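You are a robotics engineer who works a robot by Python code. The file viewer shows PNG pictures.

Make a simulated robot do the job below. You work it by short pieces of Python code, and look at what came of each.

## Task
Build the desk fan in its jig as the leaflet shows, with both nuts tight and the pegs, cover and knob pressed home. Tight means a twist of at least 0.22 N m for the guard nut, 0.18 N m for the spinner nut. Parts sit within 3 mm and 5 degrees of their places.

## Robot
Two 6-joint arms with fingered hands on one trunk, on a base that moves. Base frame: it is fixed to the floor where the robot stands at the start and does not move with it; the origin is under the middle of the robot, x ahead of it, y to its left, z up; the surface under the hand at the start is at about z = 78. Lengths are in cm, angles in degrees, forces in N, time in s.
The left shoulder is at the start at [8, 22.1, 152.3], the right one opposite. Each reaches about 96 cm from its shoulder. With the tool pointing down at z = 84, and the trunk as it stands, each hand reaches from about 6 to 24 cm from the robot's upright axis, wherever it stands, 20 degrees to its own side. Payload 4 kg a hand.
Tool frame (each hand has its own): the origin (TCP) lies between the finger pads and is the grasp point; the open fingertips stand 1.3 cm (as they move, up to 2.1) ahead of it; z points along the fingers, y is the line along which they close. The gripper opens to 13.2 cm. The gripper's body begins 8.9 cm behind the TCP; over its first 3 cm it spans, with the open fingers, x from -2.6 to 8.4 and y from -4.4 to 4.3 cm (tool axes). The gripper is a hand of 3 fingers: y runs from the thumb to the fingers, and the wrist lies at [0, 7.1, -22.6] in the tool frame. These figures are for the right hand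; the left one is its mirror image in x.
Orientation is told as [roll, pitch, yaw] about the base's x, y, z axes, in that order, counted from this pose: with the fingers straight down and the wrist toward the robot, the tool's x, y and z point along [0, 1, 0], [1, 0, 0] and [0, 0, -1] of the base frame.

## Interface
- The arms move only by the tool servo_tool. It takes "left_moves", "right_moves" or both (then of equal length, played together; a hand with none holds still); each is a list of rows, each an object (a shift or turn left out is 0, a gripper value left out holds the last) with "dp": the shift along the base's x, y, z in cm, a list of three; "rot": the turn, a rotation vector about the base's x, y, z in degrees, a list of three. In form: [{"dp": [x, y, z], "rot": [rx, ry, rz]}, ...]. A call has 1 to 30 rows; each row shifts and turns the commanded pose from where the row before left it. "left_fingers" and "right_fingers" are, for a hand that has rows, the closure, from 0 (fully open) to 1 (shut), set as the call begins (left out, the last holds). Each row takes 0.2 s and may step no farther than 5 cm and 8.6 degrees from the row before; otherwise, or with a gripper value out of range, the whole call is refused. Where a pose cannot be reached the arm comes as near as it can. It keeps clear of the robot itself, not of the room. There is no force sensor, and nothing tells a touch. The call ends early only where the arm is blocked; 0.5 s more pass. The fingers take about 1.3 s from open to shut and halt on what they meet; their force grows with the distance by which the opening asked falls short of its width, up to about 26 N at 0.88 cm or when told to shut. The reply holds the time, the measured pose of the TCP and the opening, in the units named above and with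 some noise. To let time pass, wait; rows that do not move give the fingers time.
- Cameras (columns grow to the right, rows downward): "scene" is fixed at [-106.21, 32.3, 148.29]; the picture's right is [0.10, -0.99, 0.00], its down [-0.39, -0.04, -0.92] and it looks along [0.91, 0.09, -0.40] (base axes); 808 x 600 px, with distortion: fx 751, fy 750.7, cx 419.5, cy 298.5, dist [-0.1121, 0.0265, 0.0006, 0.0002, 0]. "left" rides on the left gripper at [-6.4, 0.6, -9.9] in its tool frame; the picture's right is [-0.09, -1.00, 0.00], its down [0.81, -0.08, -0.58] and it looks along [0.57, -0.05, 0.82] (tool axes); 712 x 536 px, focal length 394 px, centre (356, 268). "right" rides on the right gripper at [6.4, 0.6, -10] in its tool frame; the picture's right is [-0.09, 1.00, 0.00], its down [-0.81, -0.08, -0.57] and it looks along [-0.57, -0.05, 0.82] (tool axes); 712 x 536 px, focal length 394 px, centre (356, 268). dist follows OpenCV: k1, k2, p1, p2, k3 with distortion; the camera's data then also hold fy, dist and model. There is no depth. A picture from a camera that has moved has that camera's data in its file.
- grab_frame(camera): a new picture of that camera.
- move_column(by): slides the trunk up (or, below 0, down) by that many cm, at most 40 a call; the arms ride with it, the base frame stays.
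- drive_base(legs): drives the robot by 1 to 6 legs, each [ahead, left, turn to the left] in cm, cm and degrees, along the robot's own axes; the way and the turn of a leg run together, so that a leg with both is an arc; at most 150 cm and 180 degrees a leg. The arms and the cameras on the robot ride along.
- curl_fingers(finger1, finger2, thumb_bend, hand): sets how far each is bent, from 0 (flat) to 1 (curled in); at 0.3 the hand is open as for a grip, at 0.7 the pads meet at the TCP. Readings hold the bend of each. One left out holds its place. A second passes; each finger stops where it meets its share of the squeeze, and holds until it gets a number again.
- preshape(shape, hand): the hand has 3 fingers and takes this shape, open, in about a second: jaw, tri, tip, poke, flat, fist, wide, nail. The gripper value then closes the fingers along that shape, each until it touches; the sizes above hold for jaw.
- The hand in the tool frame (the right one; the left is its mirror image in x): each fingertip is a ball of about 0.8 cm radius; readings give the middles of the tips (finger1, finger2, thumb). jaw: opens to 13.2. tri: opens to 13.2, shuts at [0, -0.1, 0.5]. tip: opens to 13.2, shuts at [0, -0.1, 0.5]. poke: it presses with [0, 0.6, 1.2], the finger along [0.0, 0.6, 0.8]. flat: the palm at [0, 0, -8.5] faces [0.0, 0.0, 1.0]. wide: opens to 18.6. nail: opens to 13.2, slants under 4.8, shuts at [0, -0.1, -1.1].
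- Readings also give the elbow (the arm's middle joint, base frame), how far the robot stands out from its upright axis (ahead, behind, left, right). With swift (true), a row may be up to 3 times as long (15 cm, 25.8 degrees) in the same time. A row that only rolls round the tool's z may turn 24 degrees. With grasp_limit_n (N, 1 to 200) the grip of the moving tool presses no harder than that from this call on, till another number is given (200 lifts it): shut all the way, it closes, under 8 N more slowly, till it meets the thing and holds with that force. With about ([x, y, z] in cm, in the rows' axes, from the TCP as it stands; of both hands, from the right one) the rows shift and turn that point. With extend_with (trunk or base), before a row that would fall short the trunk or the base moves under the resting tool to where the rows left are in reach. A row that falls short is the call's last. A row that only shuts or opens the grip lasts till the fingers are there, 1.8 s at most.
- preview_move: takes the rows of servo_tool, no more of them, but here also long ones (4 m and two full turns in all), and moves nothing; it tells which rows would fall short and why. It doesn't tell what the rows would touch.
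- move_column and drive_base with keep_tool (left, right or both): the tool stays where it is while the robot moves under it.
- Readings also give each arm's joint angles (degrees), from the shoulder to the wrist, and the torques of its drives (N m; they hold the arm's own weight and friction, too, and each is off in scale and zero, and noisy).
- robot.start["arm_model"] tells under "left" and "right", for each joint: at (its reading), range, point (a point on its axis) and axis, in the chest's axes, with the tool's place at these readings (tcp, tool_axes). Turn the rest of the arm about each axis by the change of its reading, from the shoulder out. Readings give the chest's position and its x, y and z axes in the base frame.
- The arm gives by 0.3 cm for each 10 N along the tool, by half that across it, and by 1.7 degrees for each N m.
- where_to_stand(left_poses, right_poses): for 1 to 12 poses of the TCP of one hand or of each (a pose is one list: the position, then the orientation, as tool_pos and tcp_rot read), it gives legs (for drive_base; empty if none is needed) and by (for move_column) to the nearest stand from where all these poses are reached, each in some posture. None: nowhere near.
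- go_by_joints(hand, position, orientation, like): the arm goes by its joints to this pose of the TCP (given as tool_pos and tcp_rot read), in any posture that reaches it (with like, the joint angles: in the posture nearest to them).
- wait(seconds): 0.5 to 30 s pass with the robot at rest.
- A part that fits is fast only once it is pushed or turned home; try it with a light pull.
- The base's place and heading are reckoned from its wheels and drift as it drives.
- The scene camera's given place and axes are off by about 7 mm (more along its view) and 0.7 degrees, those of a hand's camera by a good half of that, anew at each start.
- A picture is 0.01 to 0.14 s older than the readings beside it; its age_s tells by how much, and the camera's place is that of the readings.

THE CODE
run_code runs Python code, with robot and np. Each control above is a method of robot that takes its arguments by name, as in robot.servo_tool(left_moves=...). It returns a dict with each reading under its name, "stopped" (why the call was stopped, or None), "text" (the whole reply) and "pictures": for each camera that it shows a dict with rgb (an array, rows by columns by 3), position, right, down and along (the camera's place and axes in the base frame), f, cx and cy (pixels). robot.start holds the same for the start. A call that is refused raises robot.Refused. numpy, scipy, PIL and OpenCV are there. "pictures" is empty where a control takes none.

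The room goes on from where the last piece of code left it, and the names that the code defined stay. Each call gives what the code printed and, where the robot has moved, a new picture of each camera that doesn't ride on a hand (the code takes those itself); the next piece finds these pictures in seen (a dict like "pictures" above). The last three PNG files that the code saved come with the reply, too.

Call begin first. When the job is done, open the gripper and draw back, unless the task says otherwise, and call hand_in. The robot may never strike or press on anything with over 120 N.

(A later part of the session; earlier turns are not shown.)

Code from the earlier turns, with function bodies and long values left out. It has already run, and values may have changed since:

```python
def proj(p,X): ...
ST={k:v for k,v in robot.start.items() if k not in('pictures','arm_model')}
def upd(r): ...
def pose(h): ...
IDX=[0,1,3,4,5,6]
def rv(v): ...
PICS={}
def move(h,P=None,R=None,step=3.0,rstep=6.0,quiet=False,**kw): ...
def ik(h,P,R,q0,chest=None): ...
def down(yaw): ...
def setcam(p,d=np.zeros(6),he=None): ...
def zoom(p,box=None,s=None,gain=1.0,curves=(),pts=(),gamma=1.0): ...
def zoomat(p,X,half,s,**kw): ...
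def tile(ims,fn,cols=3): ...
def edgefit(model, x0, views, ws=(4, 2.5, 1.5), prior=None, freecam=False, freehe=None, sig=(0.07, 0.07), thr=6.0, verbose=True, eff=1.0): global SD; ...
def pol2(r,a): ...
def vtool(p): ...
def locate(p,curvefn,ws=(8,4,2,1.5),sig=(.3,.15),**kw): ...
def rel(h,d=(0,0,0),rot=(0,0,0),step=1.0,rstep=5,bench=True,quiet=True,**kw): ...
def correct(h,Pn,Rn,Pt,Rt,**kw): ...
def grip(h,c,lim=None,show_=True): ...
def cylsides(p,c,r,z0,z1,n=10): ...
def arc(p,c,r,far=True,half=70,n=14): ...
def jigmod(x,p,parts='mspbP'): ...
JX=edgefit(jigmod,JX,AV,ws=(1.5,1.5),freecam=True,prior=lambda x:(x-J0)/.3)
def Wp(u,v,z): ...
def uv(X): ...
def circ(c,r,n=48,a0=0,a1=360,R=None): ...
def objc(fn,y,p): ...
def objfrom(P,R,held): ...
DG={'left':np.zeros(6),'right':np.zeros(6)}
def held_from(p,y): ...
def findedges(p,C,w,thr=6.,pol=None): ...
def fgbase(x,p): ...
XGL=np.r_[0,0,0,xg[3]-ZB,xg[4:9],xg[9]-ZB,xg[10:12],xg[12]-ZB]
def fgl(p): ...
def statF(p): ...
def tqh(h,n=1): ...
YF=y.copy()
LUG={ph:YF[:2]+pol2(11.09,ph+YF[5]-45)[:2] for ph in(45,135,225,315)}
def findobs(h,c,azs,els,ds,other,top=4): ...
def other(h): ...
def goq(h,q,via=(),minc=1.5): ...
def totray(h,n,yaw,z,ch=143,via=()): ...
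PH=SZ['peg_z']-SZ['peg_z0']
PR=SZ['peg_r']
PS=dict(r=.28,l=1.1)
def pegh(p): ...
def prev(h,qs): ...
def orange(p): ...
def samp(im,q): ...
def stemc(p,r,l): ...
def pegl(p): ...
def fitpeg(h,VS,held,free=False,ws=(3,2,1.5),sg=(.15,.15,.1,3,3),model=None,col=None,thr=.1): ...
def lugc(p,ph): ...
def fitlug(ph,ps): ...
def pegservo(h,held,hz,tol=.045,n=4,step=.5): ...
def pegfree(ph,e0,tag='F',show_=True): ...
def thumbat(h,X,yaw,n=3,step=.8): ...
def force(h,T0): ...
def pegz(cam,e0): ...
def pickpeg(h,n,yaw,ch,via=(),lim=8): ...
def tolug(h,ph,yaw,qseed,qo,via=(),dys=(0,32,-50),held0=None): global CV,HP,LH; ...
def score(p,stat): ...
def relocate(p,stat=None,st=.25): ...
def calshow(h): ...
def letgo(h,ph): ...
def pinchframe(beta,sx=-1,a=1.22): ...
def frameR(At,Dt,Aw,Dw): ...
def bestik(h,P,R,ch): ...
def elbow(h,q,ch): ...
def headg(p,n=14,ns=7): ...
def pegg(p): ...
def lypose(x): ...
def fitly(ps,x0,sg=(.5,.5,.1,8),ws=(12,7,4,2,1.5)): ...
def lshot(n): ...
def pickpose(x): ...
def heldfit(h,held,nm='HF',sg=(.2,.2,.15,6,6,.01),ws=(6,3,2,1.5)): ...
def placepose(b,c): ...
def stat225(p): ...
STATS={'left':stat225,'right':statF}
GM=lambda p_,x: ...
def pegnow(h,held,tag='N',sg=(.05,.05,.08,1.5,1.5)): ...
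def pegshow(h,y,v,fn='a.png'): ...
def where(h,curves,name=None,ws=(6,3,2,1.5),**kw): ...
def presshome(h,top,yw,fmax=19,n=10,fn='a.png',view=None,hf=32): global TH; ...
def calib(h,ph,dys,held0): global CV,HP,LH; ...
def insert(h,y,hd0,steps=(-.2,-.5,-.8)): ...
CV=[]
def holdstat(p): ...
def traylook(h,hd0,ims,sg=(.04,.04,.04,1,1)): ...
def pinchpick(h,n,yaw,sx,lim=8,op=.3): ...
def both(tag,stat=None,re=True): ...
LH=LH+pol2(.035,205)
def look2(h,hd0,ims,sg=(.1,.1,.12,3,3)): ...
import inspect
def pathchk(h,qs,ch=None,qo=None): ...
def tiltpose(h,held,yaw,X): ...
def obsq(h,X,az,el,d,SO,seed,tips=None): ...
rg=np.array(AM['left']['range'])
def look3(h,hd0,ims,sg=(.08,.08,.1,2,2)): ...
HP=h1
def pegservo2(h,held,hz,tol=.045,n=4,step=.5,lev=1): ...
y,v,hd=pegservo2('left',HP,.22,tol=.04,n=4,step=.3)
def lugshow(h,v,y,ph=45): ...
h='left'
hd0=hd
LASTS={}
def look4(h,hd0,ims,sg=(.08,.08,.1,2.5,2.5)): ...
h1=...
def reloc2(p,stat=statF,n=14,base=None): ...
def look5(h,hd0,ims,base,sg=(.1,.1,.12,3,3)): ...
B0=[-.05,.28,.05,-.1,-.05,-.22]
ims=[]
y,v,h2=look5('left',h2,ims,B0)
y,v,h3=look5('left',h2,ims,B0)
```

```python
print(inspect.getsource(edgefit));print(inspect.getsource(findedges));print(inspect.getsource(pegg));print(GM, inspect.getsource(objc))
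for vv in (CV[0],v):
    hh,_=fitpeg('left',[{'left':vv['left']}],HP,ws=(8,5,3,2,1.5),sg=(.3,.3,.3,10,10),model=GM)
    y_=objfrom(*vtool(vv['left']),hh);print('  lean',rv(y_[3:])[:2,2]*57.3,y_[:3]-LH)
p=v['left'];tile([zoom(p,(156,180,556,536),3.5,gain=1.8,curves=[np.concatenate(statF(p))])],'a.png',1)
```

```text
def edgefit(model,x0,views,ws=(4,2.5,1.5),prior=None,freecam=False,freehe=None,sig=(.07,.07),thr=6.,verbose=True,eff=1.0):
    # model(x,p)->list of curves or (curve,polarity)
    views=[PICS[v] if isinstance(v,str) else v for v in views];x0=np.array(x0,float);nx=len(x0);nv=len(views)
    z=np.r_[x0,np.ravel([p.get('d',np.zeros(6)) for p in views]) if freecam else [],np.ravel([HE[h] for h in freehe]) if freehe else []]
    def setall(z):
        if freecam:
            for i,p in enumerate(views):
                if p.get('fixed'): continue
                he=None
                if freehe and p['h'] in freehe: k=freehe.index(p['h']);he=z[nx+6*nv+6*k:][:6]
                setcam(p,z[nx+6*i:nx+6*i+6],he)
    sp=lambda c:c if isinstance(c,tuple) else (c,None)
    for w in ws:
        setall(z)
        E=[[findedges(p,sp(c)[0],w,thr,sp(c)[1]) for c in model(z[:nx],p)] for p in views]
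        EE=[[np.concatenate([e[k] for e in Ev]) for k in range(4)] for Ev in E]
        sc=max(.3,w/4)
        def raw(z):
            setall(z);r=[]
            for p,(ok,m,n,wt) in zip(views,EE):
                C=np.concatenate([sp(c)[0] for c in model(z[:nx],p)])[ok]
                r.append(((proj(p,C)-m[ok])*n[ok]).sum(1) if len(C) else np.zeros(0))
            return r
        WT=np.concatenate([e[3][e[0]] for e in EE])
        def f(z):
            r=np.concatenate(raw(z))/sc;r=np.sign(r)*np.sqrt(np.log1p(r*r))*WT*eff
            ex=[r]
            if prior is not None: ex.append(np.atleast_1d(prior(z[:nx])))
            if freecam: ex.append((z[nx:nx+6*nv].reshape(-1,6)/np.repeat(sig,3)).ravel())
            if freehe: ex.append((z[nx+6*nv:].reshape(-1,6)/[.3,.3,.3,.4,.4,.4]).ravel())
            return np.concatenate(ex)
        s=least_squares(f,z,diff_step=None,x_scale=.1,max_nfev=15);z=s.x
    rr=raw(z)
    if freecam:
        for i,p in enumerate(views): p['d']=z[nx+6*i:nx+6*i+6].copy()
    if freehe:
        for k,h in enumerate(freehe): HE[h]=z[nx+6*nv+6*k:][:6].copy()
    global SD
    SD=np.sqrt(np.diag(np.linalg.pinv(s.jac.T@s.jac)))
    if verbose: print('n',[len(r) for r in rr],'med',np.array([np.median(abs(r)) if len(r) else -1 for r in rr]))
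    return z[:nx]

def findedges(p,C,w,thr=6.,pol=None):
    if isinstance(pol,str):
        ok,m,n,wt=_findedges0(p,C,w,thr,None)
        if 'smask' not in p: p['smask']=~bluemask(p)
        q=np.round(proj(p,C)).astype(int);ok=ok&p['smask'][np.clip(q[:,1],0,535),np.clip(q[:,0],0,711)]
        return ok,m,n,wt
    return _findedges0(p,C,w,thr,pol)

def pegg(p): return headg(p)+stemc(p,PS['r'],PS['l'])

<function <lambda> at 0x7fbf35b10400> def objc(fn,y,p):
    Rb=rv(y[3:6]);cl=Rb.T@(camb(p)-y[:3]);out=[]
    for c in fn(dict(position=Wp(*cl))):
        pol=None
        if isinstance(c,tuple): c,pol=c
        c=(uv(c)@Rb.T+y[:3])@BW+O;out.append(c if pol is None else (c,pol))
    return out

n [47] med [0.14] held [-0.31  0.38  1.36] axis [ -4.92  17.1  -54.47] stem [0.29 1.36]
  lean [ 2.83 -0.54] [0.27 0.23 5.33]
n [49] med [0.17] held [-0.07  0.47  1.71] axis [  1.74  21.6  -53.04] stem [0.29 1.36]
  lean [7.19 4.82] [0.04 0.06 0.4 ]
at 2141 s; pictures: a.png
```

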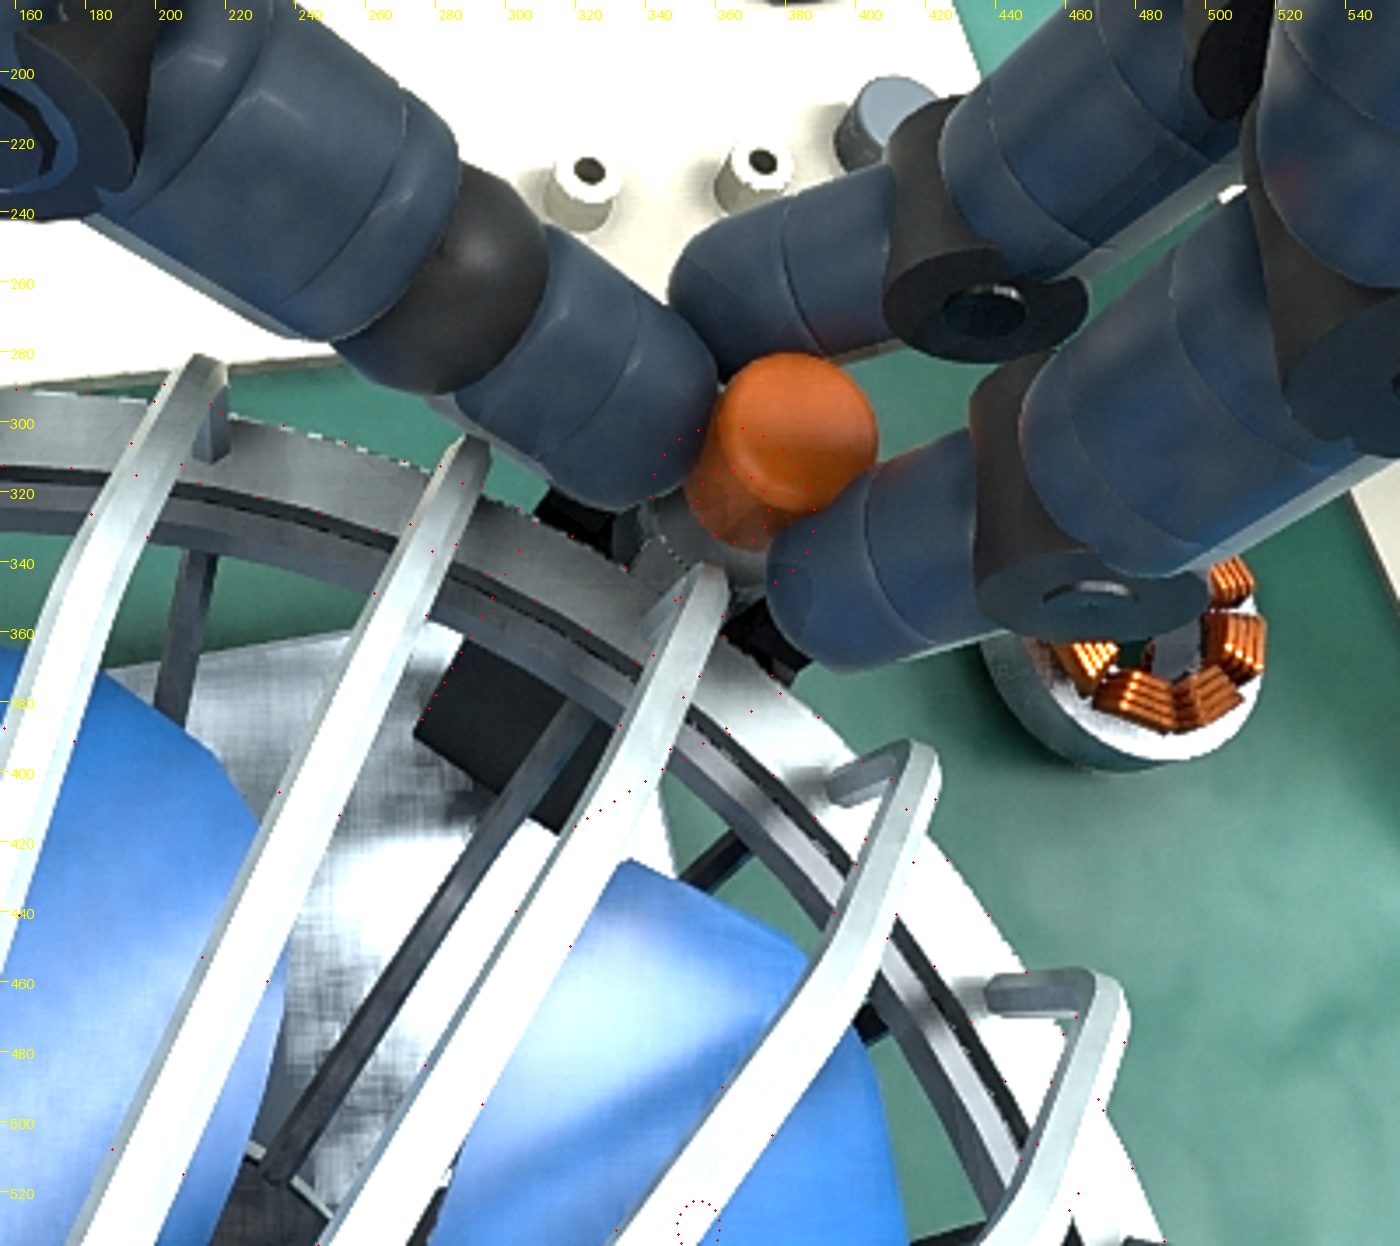

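```python
def statR(p): return jigmod(JX,p,'bP')+objc(lambda p_:fgbase(XGL,p_),YF,p)+objc(lambda p_:lugc(p_,45)+[circ([0,0,0],.83,30,45+115,45+245)],np.r_[LH,0,0,0],p)
p=v['left']
res=[]
for dy in(-.2,-.1,0,.1,.2):
    b=np.array(B0,float);b[:3]+=dy*p['right']
    p['d']=b.copy();setcam(p,b);locate(p,statR,ws=(4,2.5,1.5),verbose=False);res.append((score(p,statR),p['d'].copy()));print(dy,round(res[-1][0]),p['d'],proj(p,Wp(*LH)[None]))
p['d']=max(res,key=lambda t:t[0])[1];setcam(p,p['d'])
hh,_=fitpeg('left',[v],HP,ws=(6,4,2.5,1.5),sg=(.2,.2,.2,6,6),model=GM)
y=objfrom(*vtool(v['left']),hh);a=rv(y[3:])[:,2];print('tip',y[:3]-a*PS['l']-LH,'base',y[:3]-LH,'lean',a[:2]*57.3)
tile([zoom(p,(290,270,430,410),5,gain=2,curves=[np.concatenate([c[0] if isinstance(c,tuple) else c for c in statR(p)])]),zoomat(v['right'],Wp(*LH)+[0,0,.8],28,12.5,gain=1.6,curves=[np.concatenate(objc(pegg,y,v['right'])+objc(lambda p_:lugc(p_,45),np.r_[LH,0,0,0],v['right']))])],'a.png',2)
```

```text
-0.2 42 [-0.01  0.22  0.05 -0.    0.02 -0.18] [[365.   323.74]]
-0.1 42 [-0.02  0.23  0.02 -0.06 -0.08 -0.32] [[364.49 323.42]]
0 43 [-0.02  0.24  0.02 -0.13 -0.07 -0.38] [[364.3  323.28]]
0.1 45 [-0.02  0.25  0.02 -0.18 -0.12 -0.42] [[364.16 323.22]]
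0.2 46 [-0.02  0.26  0.08 -0.25  0.01 -0.42] [[363.88 323.1 ]]
n [49, 46] med [0.5  0.31] held [-0.17  0.42  1.25] axis [ -9.    20.55 -52.72] stem [0.29 1.36]
tip [-0.19  0.14 -0.45] base [-0.13  0.03  0.9 ] lean [ 2.48 -4.76]
at 2141 s; pictures: a.png
```

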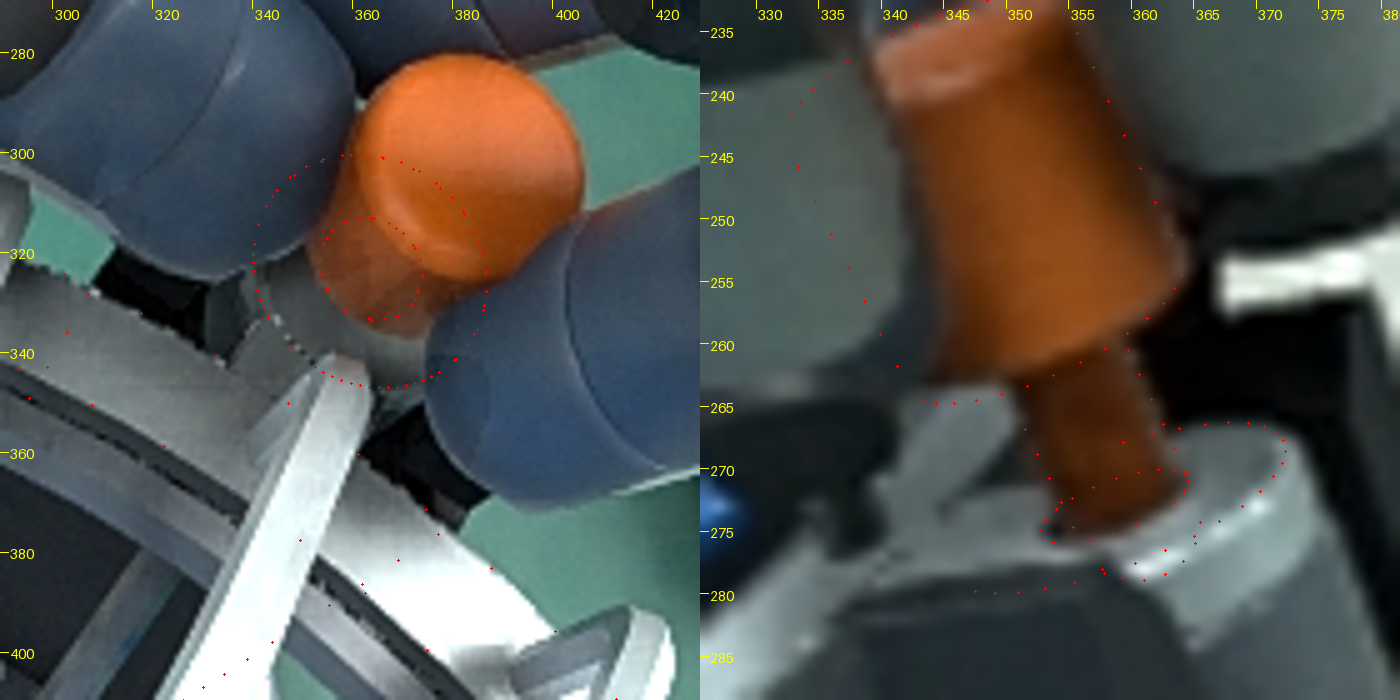

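```python
rel('left',(0.03,0.0,.9),step=.15)
rel('left',(.3,.3,3.2),step=.6)
LASTS.clear();DG['left']=np.array([.03,.2,.03,-.12,.1,-.23])
calib('left',45,(0,-30,-30),(np.array([-.3,.42,1.2]),HP[1]))
print(ST['left_fingertips'])
```

```text
right d [ 0.19  0.09 -0.07 -0.13  0.   -0.03] [309, 311, 308, 304, 308, 311, 310, 192, 228, 232]
left d [ 0.17  0.39  0.08 -0.16  0.12  0.  ] [88, 28, 89, 21, 89, 27, 32, 47, 21, 89]
[[90, 315], [91, 315], [145, 316]]
n [4, 0, 15, 0, 8, 0] med [ 0.29 -1.    0.25 -1.    0.36 -1.  ] held [-0.28  0.37  1.23] axis [ -7.65  10.95 -55.72] stem [0.29 1.36]
n [26, 42, 24, 43, 24, 41] med [0.42 0.38 0.34 0.38 0.24 0.36]
lug [-1.96 57.46 92.24] [ 0.    0.   -0.02]
[[-1.17, 1.09, 0.67], [1.16, 0.39, 0.24], [-0.03, -0.96, 0.43]]
at 2154 s; pictures: scene, a.png
```

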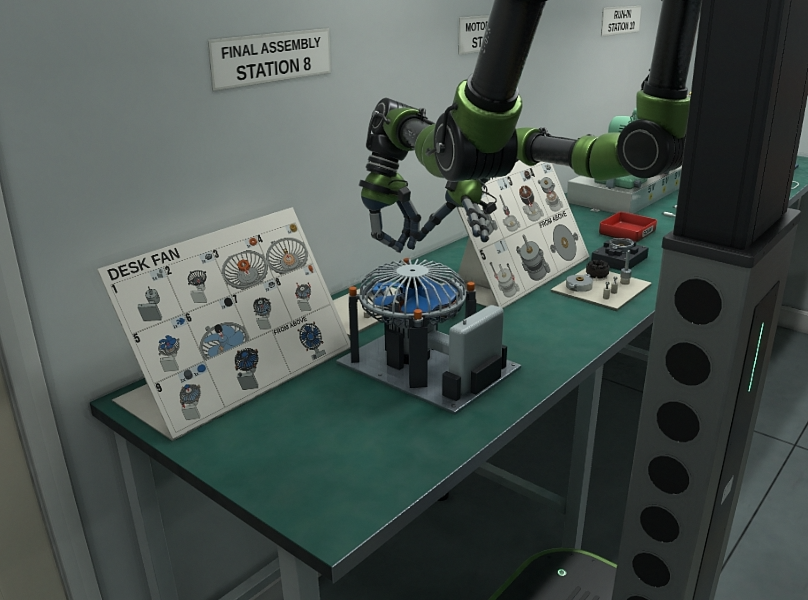

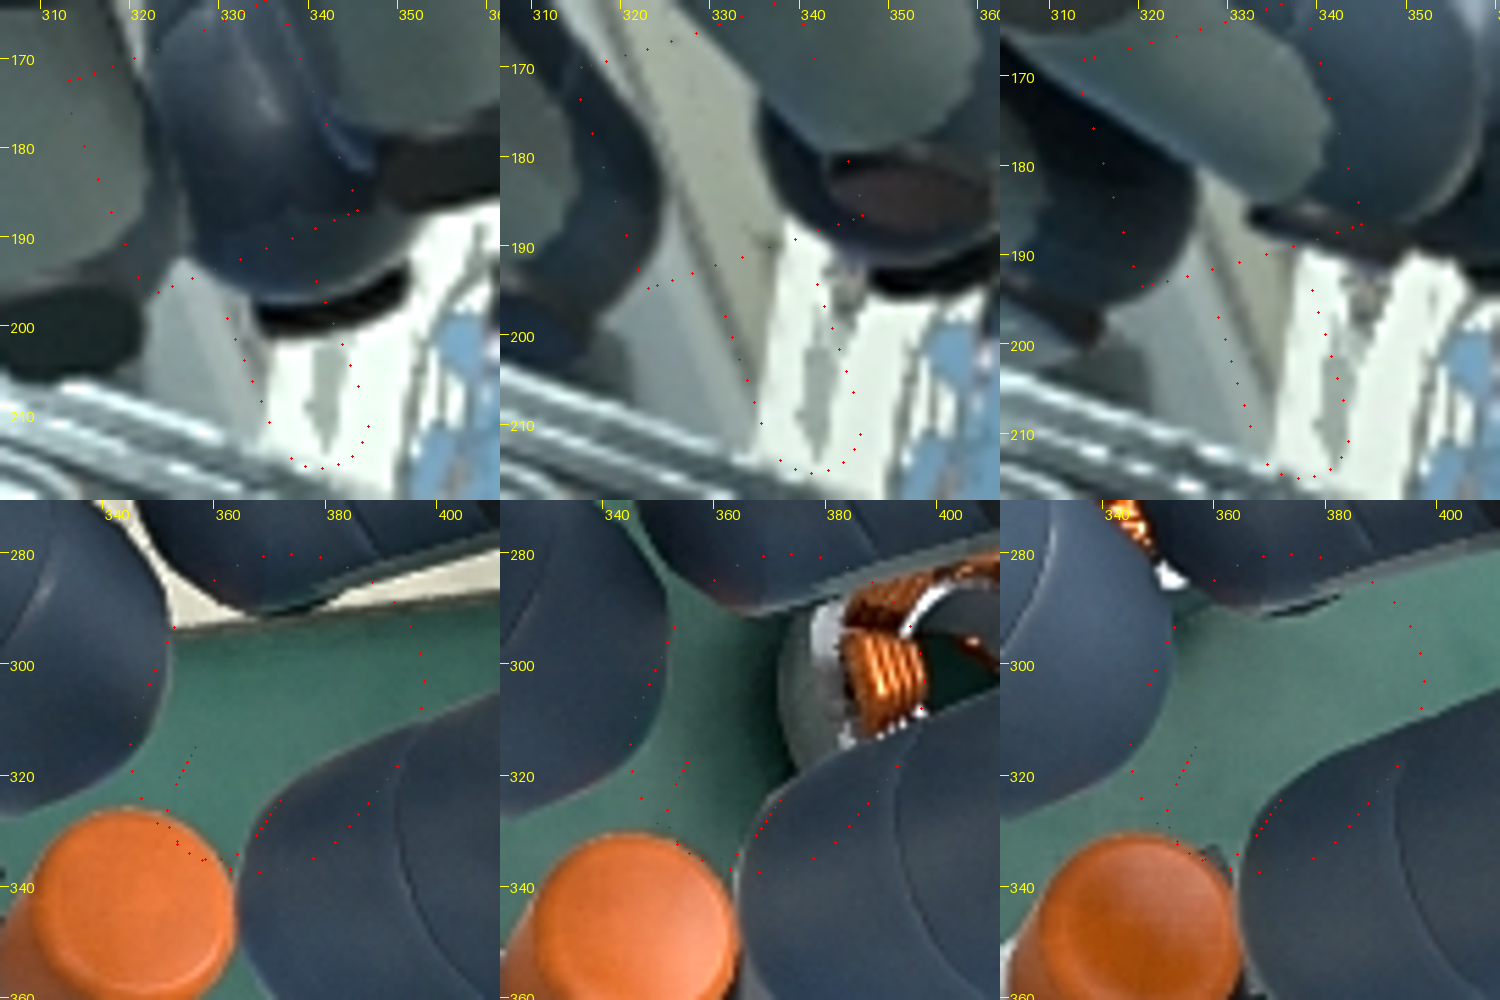

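```python
grip('left',1-4.5/13.2,200)
LASTS.clear()
v=both('F');reloc2(v['left'])
y0=np.r_[LH[:2],LH[2]+.95,0,0,0]
def freefit(v,y0,sg=(.15,.15,.25,8,8),ws=(6,4,2.5,1.5),h='left',model=None):
    hd=held_from(v[h],y0);hd,_=fitpeg(h,[v],hd,ws=ws,sg=sg,model=model or GM);y=objfrom(*vtool(v[h]),hd);a=rv(y[3:])[:,2]
    print('tip',y[:3]-a*PS['l']-LH,'base',y[:3]-LH,'lean',a[:2]*57.3);return y
y=freefit(v,y0)
tile([zoomat(v[c_],Wp(*LH)+[0,0,1],hf,350/hf,gain=1.5,curves=[np.concatenate(objc(pegg,y,v[c_])+objc(lambda p_:lugc(p_,45),np.r_[LH,0,0,0],v[c_]))]) for c_,hf in(('right',36),('left',55))],'a.png',2)
```

```text
grip 0.6590909090909091 open 4.46 [0.56, 0.56, 0.56] [[-1.19, 3.09, 0.64], [1.18, 3.0, 0.55], [-0.02, -3.18, 0.39]]
n [64, 71] med [0.17 0.4 ] held [-0.27 -0.72  4.79] axis [ -1.23  17.33 -54.6 ] stem [0.29 1.36]
tip [-0.1   0.06 -0.24] base [-0.06  0.15  1.12] lean [1.8  3.89]
at 2156 s; pictures: scene, a.png
```

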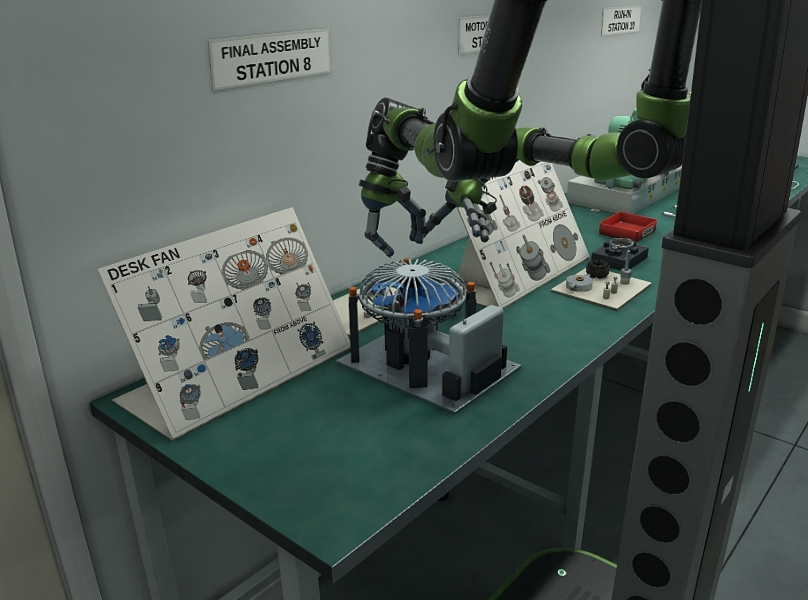

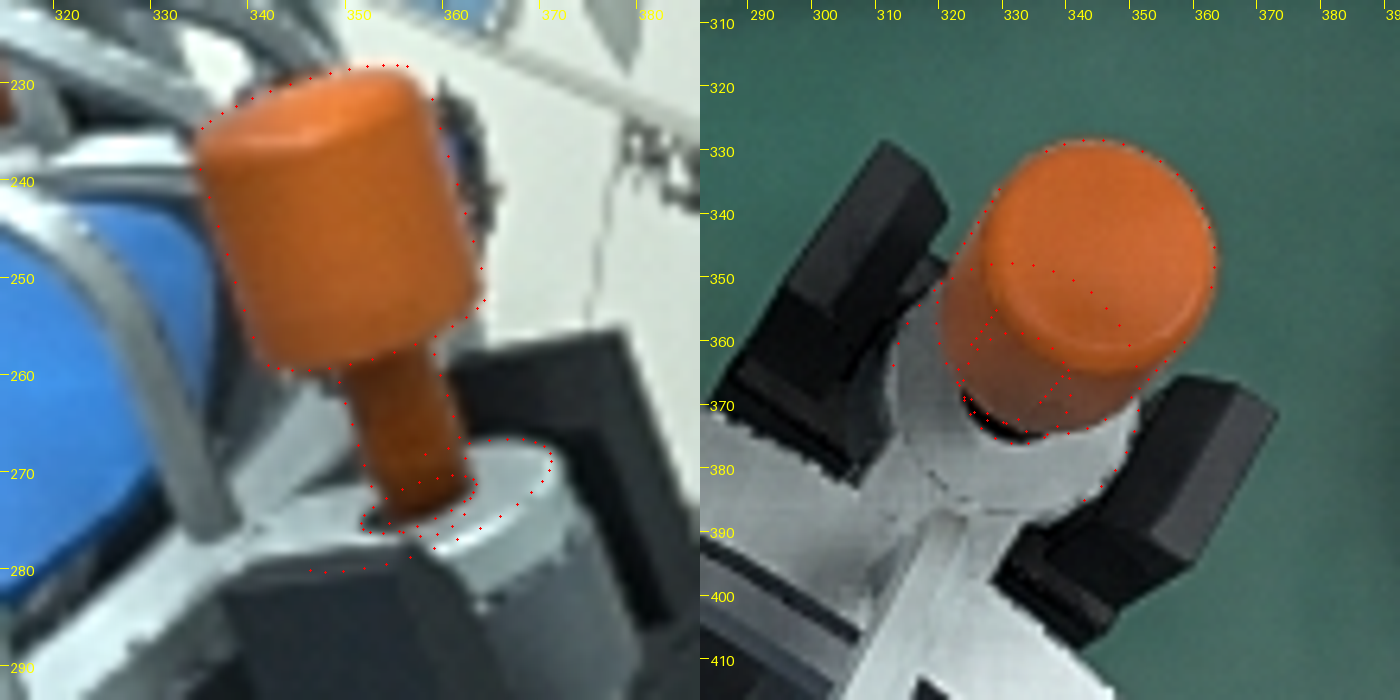

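```python
pr=v['right'];pl=v['left']
def fitguard(ps,sig=(.15,.15)):
    y0=np.array(YF,float)
    return edgefit(lambda y,p:jigmod(JX,p,'bP')+objc(fgl,y,p),y0,ps,ws=(3,2,1.5),freecam=True,sig=sig,prior=lambda y:(y-y0)/(.2,.2,.1,.5,.5,1))
for k in('Fright','Nright','C0right'):
    p=dict(PICS[k]);yg=fitguard([p]);print(k,yg-YF,p['d'],SD[:6])
print([k for k,p in PICS.items() if p.get('h')=='right' and np.linalg.norm(p['position']-pr['position'])<.6])
a,b=PICS['Nright'],PICS['Fright']
tile([zoom(q_,(335,255,385,295),14,gain=1.5) for q_ in(a,b)],'a.png',2)
```

```text
n [786] med [0.44]
Fright [ 0.09 -0.03  0.02  0.08 -0.03 -0.27] [ 0.19 -0.11 -0.03 -0.04 -0.07 -0.28] [0.02 0.01 0.02 0.07 0.11 0.06]
n [732] med [0.42]
Nright [ 0.07  0.01  0.02  0.13 -0.01 -0.18] [ 0.21 -0.06 -0.03 -0.06 -0.09 -0.2 ] [0.02 0.01 0.02 0.07 0.11 0.06]
n [787] med [0.44]
C0right [ 0.09 -0.03  0.02  0.08 -0.02 -0.26] [ 0.19 -0.1  -0.03 -0.04 -0.08 -0.25] [0.02 0.01 0.02 0.07 0.11 0.06]
['C0right', 'C1right', 'C2right', 'Nright', 'Fright']
at 2156 s; pictures: a.png
```

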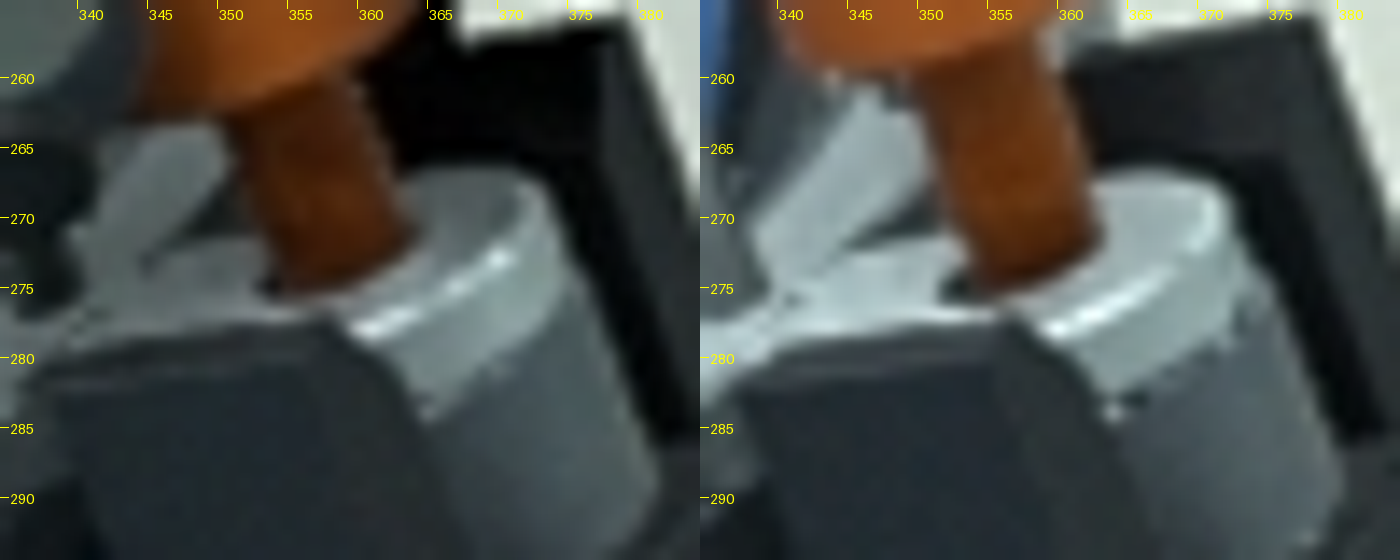

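```python
YP=y.copy()
R=down(253);P=Wp(*LUG[45],99.0)
q,e=ik('left',P,R,np.array(ST['left_joint angles']));print(q.round(),e,np.minimum(q-rg[:,0],rg[:,1]-q)[IDX].min())
pathchk('left',[ST['left_joint angles'],q])
rel('left',(0,0,1.5),step=.7)
move('left',P,R,step=.8,rstep=3,quiet=True)
grip('left',1-.3/13.2,200);upd(robot.wait(seconds=1));print(ST['left_fingertips'],ST['left_bend'])
LASTS.clear();v=both('K');reloc2(v['left']);print(uv(vtool(v['left'])[0]),DG)
def balls(p,tips,P,R,r=.8,n=36):
    out=[]
    for t in tips:
        c=P+R@np.array(t);d=c-p['position'];D=np.linalg.norm(d);d/=D;s=np.cross(d,p['right']);s/=np.linalg.norm(s);t_=np.cross(d,s);a=np.linspace(0,2*np.pi,n,endpoint=False)
        out.append(c-d*r*r/D+r*np.sqrt(1-r*r/D/D)*(np.outer(np.cos(a),s)+np.outer(np.sin(a),t_)))
    return out
P_,R_=vtool(v['left'])
tile([zoom(v['left'],(290,230,430,380),5,gain=2,curves=[np.concatenate(balls(v['left'],ST['left_fingertips'],P_,R_))]),zoomat(v['right'],P_,45,8.3,gain=2,curves=[np.concatenate(balls(v['right'],ST['left_fingertips'],P_,R_))])],'a.png',2)
```

```text
[ -38.   21.    0.   71.  -38. -105.  -75.] 1.3637445197533545e-13 10.38214011852834
left ['gap 5.4 obst 1.5']
grip 0.9772727272727273 open 0.24 [0.71, 0.71, 0.69] [[-1.18, 0.68, 0.43], [1.17, 0.63, 0.47], [0.01, -0.75, 0.29]]
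[[-1.18, 0.88, 0.53], [1.19, 0.84, 0.48], [-0.01, -1.11, 0.37]] [0.69, 0.69, 0.69]
[-2.09 57.54 99.12] {'left': array([ 0.1 ,  0.35,  0.16, -0.07,  0.21, -0.07]), 'right': array([ 0.2 ,  0.1 , -0.06, -0.19, -0.01, -0.  ])}
at 2164 s; pictures: scene, a.png
```

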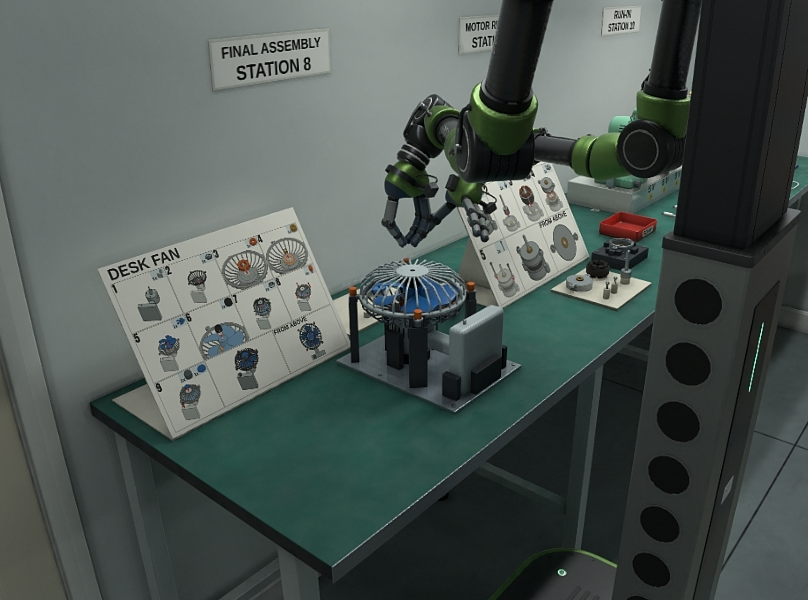

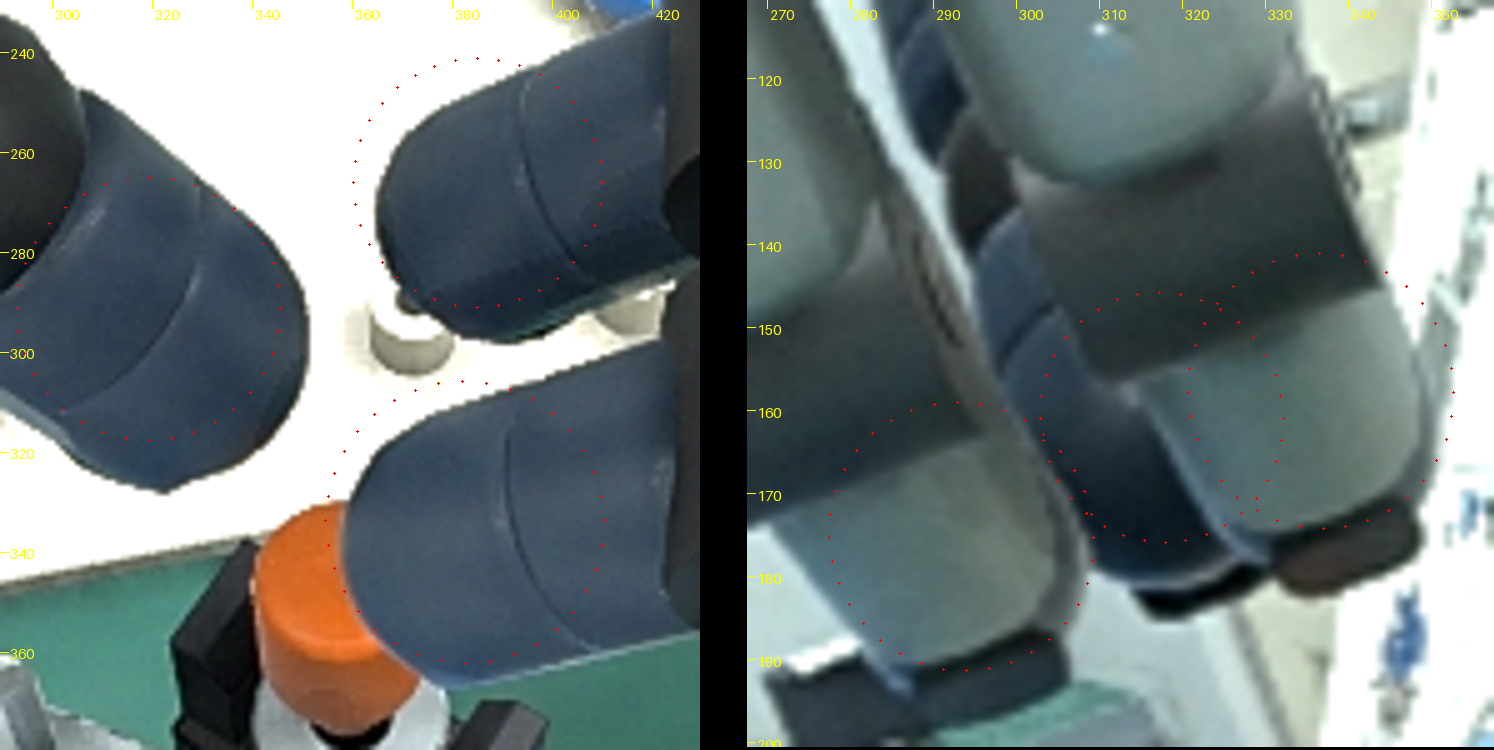

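```python
DIM={'left':np.array([-.08,.40,.62])}
YP=freefit(v,YP,sg=(.1,.1,.1,3,3),ws=(4,2.5,1.5))
def toptgt(y): return y[:3]+rv(y[3:])[:,2]*PH
def cup(h,X,yaw,dz,tol=.05,n=4,step=.5):
    # ball centres dz above X
    R=down(yaw)
    for i in range(n):
        LASTS.clear();v=both('K');reloc2(v[h],n=8);P,R_=vtool(v[h]);e=uv(P+R_@DIM[h])-X-[0,0,dz];print('  cup err',e,round(score(v[h],statF)))
        if np.hypot(*e[:2])<tol and abs(e[2])<.1 or i==n-1: break
        if i==0: correct(h,P,R_,Wp(*X)+[0,0,dz]-R@DIM[h],R,step=step)
        else: rel(h,-e,step=step)
    return v
T=toptgt(YP);print(T-LH)
X=T+np.r_[(np.r_[LH[:2]+[-.08,.06]]-T[:2])*.3,0]
v=cup('left',X,253,2.0,tol=.08,n=3,step=.7)
v=cup('left',X,253,1.1,step=.3)
y=freefit(v,YP,sg=(.1,.1,.1,3,3),ws=(4,2.5,1.5))
P_,R_=vtool(v['left']);print('top in tool',R_.T@(Wp(*toptgt(y))-P_))
TIPS=np.array(ST['left_fingertips'])+[-.08,.17,.2]
def cupshow(v,y):
    P_,R_=vtool(v['left'])
    return [zoom(v['left'],(295,240,425,370),3.6,gain=2,curves=[np.concatenate(objc(pegg,y,v['left']))]),zoomat(v['right'],Wp(*LH)+[0,0,1.5],36,6.5,gain=1.7,curves=[np.concatenate(objc(pegg,y,v['right']))])]
tile(cupshow(v,y),'a.png',2)
```

```text
n [47, 69] med [0.22 0.33] held [0.1  0.09 5.76] axis [  2.76  -1.63 -57.21] stem [0.29 1.36]
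tip [-0.04  0.06 -0.25] base [-0.05  0.14  1.11] lean [-0.49  3.24]
[-0.06  0.21  2.48]
  cup err [ 0.29 -0.28  1.77] 122
  cup err [-0.11 -0.06 -0.04] 108
  cup err [0.06 0.08 0.03] 107
  cup err [0.06 0.07 0.92] 108
  cup err [ 0.08 -0.03 -0.01] 92
  cup err [ 0.09 -0.02  0.06] 93
  cup err [-0.05  0.04 -0.02] 92
n [39, 70] med [0.19 0.44] held [-0.11  0.47  3.06] axis [  2.28   1.15 -57.24] stem [0.29 1.36]
tip [-0.08  0.12 -0.24] base [-0.05  0.16  1.11] lean [1.62 1.77]
top in tool [-0.06  0.5   1.69]
at 2175 s; pictures: scene, a.png
```

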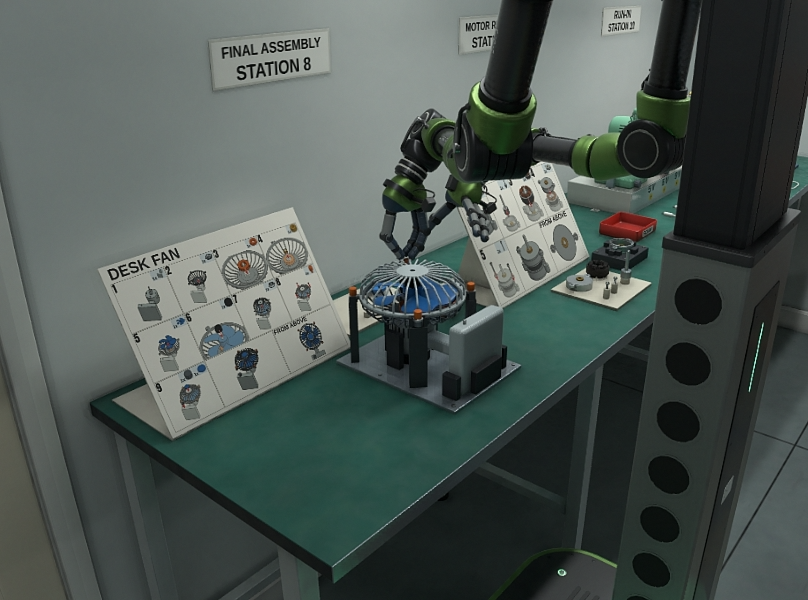

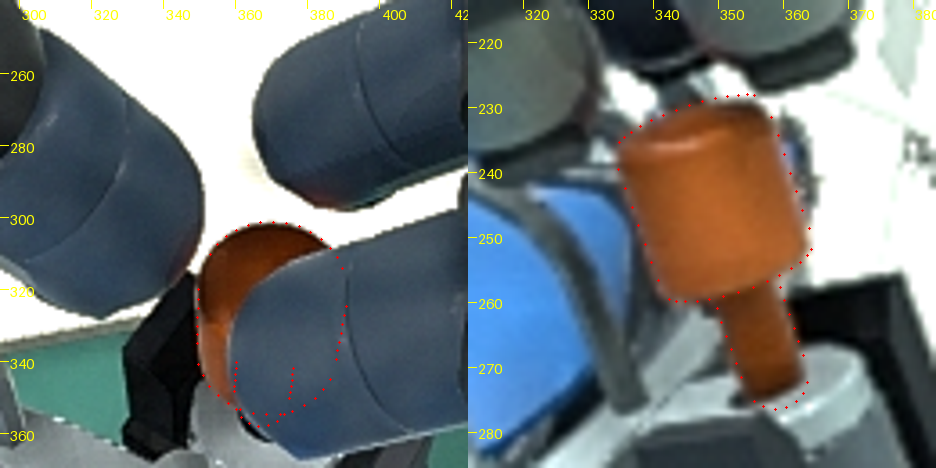

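```python
h='left';ims=[]
rel(h,(0,0,-.3),step=.1);T0=tqh(h,2)
def pegside(p,y0,sg=(.03,.1,.2,1,4)):
    # fit from the observer only
    y0=np.array(y0,float)
    def md(y,p): return objc(lambda p_:[arc(p_,[0,0,0],PR,False,70,14)]+cylsides(p_,[0,0],PR,.1,.7,5)+cylsides(p_,[0,0],PS['r'],-.5,-.15,4),y,p)
    best=None
    for dz in(0,-.15,-.3):
        ys=y0+[0,0,dz,0,0,0];y=edgefit(md,ys,[p],ws=(3,2,1.5),prior=lambda y:(y-ys)/(.03,.1,.2,4,1,.01),verbose=False);sc=score(p,lambda p:md(y,p))
        if best is None or sc>best[0]: best=(sc,y)
    return best[1]
for i in range(4):
    rel(h,(0,0,-.22),step=.11);F,M=force(h,T0)
    LASTS.clear();v=both('K');y=pegside(v['right'],y);a=rv(y[3:])[:,2]
    print(i,'base',y[:3]-LH,'lean',a[:2]*57.3,'F',F,'TCP',uv(pose(h)[0]),ST['left_fingertips'])
    ims+=cupshow(v,y)
    if np.hypot(*a[:2])*57.3>7 or abs(F[2])>12: break
tile(ims,'a.png',4)
```

```text
0 base [-0.04  0.16  0.67] lean [1.59 4.74] F [ 0.87  0.45 -0.25] TCP [-2.45 57.48 95.67] [[-1.18, 0.88, 0.53], [1.22, 1.06, 0.49], [-0.01, -1.11, 0.37]]
1 base [-0.04  0.2   0.65] lean [1.51 8.  ] F [-1.25 -0.57 -0.78] TCP [-2.35 57.69 95.63] [[-1.18, 0.88, 0.53], [1.23, 0.92, 0.52], [-0.01, -1.11, 0.37]]
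at 2182 s; pictures: scene, a.png
```

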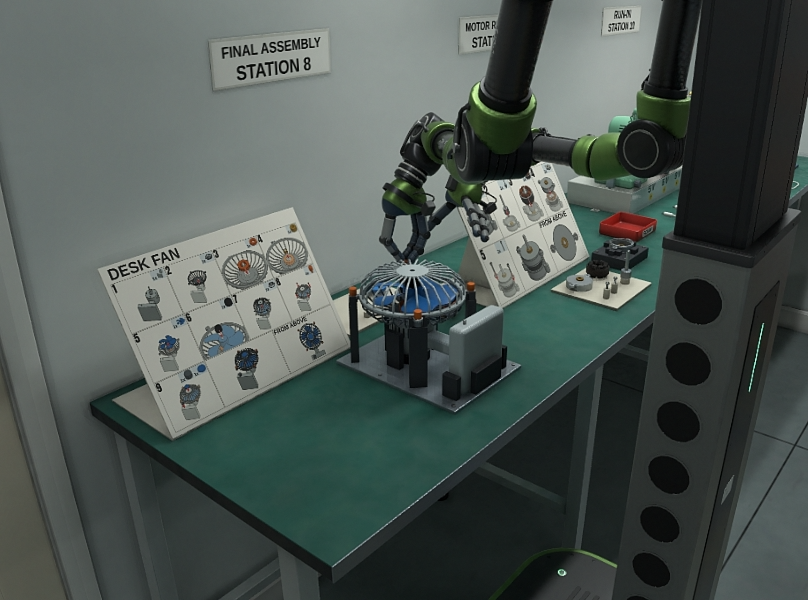

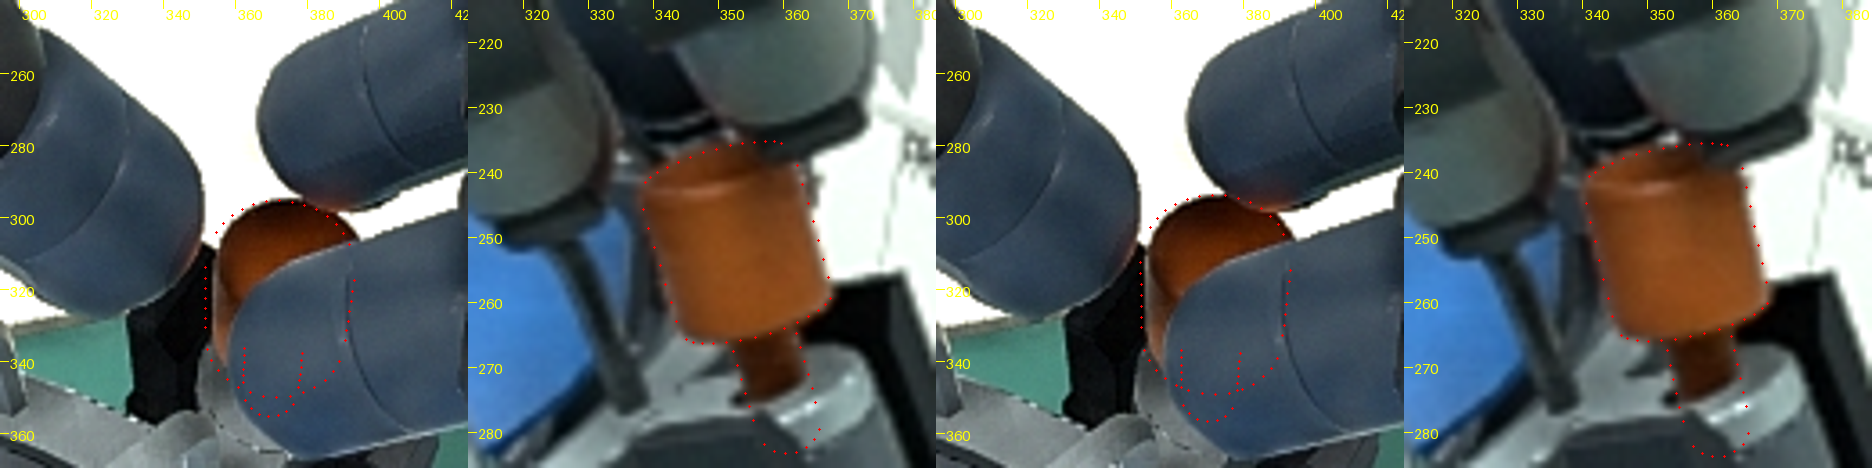

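```python
def cupat(h,v):
    reloc2(v[h],n=8);P,R_=vtool(v[h]);return uv(P+R_@DIM[h])-LH
c_=cupat('left',v);print(c_)
AXO=np.array([-.05,.10])
rel(h,np.r_[AXO-c_[:2],0],step=.1)
ims=[]
for i in range(4):
    if i: rel(h,np.r_[np.clip(AXO-c_[:2],-.08,.08)*.7,-.22],step=.11)
    F,M=force(h,T0)
    LASTS.clear();v=both('K');c_=cupat(h,v);y=pegside(v['right'],y);a=rv(y[3:])[:,2]
    print(i,'cup',c_,'base',y[:3]-LH,'lean',a[:2]*57.3,'F',F,'TCP',uv(pose(h)[0]),ST['left_fingertips'])
    ims+=cupshow(v,y)
    if np.hypot(*a[:2])*57.3>11 or abs(F[2])>12: break
tile(ims,'a.png',4)
```

```text
[-0.21  0.2   2.85]
0 cup [0.01 0.08 2.8 ] base [-0.05  0.15  0.51] lean [1.75 5.93] F [ 0.94  0.01 -1.55] TCP [-2.36 57.48 95.55] [[-1.18, 0.88, 0.53], [1.23, 1.04, 0.51], [-0.01, -1.11, 0.37]]
1 cup [0.01 0.1  2.74] base [-0.05  0.18  0.51] lean [2.09 8.19] F [ 0.42  1.87 -4.49] TCP [-2.26 57.42 95.4 ] [[-1.18, 0.88, 0.53], [1.2, 0.9, 0.52], [-0.01, -1.11, 0.37]]
2 cup [-0.03  0.14  2.61] base [-0.05  0.2   0.48] lean [2.41 8.53] F [-2.18 -0.88 -3.22] TCP [-2.32 57.55 95.33] [[-1.18, 0.88, 0.53], [1.25, 0.98, 0.54], [-0.01, -1.11, 0.37]]
3 cup [-0.01  0.22  2.55] base [-0.05  0.22  0.46] lean [ 2.65 11.52] F [-0.83  0.18 -5.91] TCP [-2.28 57.61 95.14] [[-1.18, 0.88, 0.53], [1.2, 1.07, 0.51], [-0.01, -1.11, 0.37]]
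at 2192 s; pictures: scene, a.png
```

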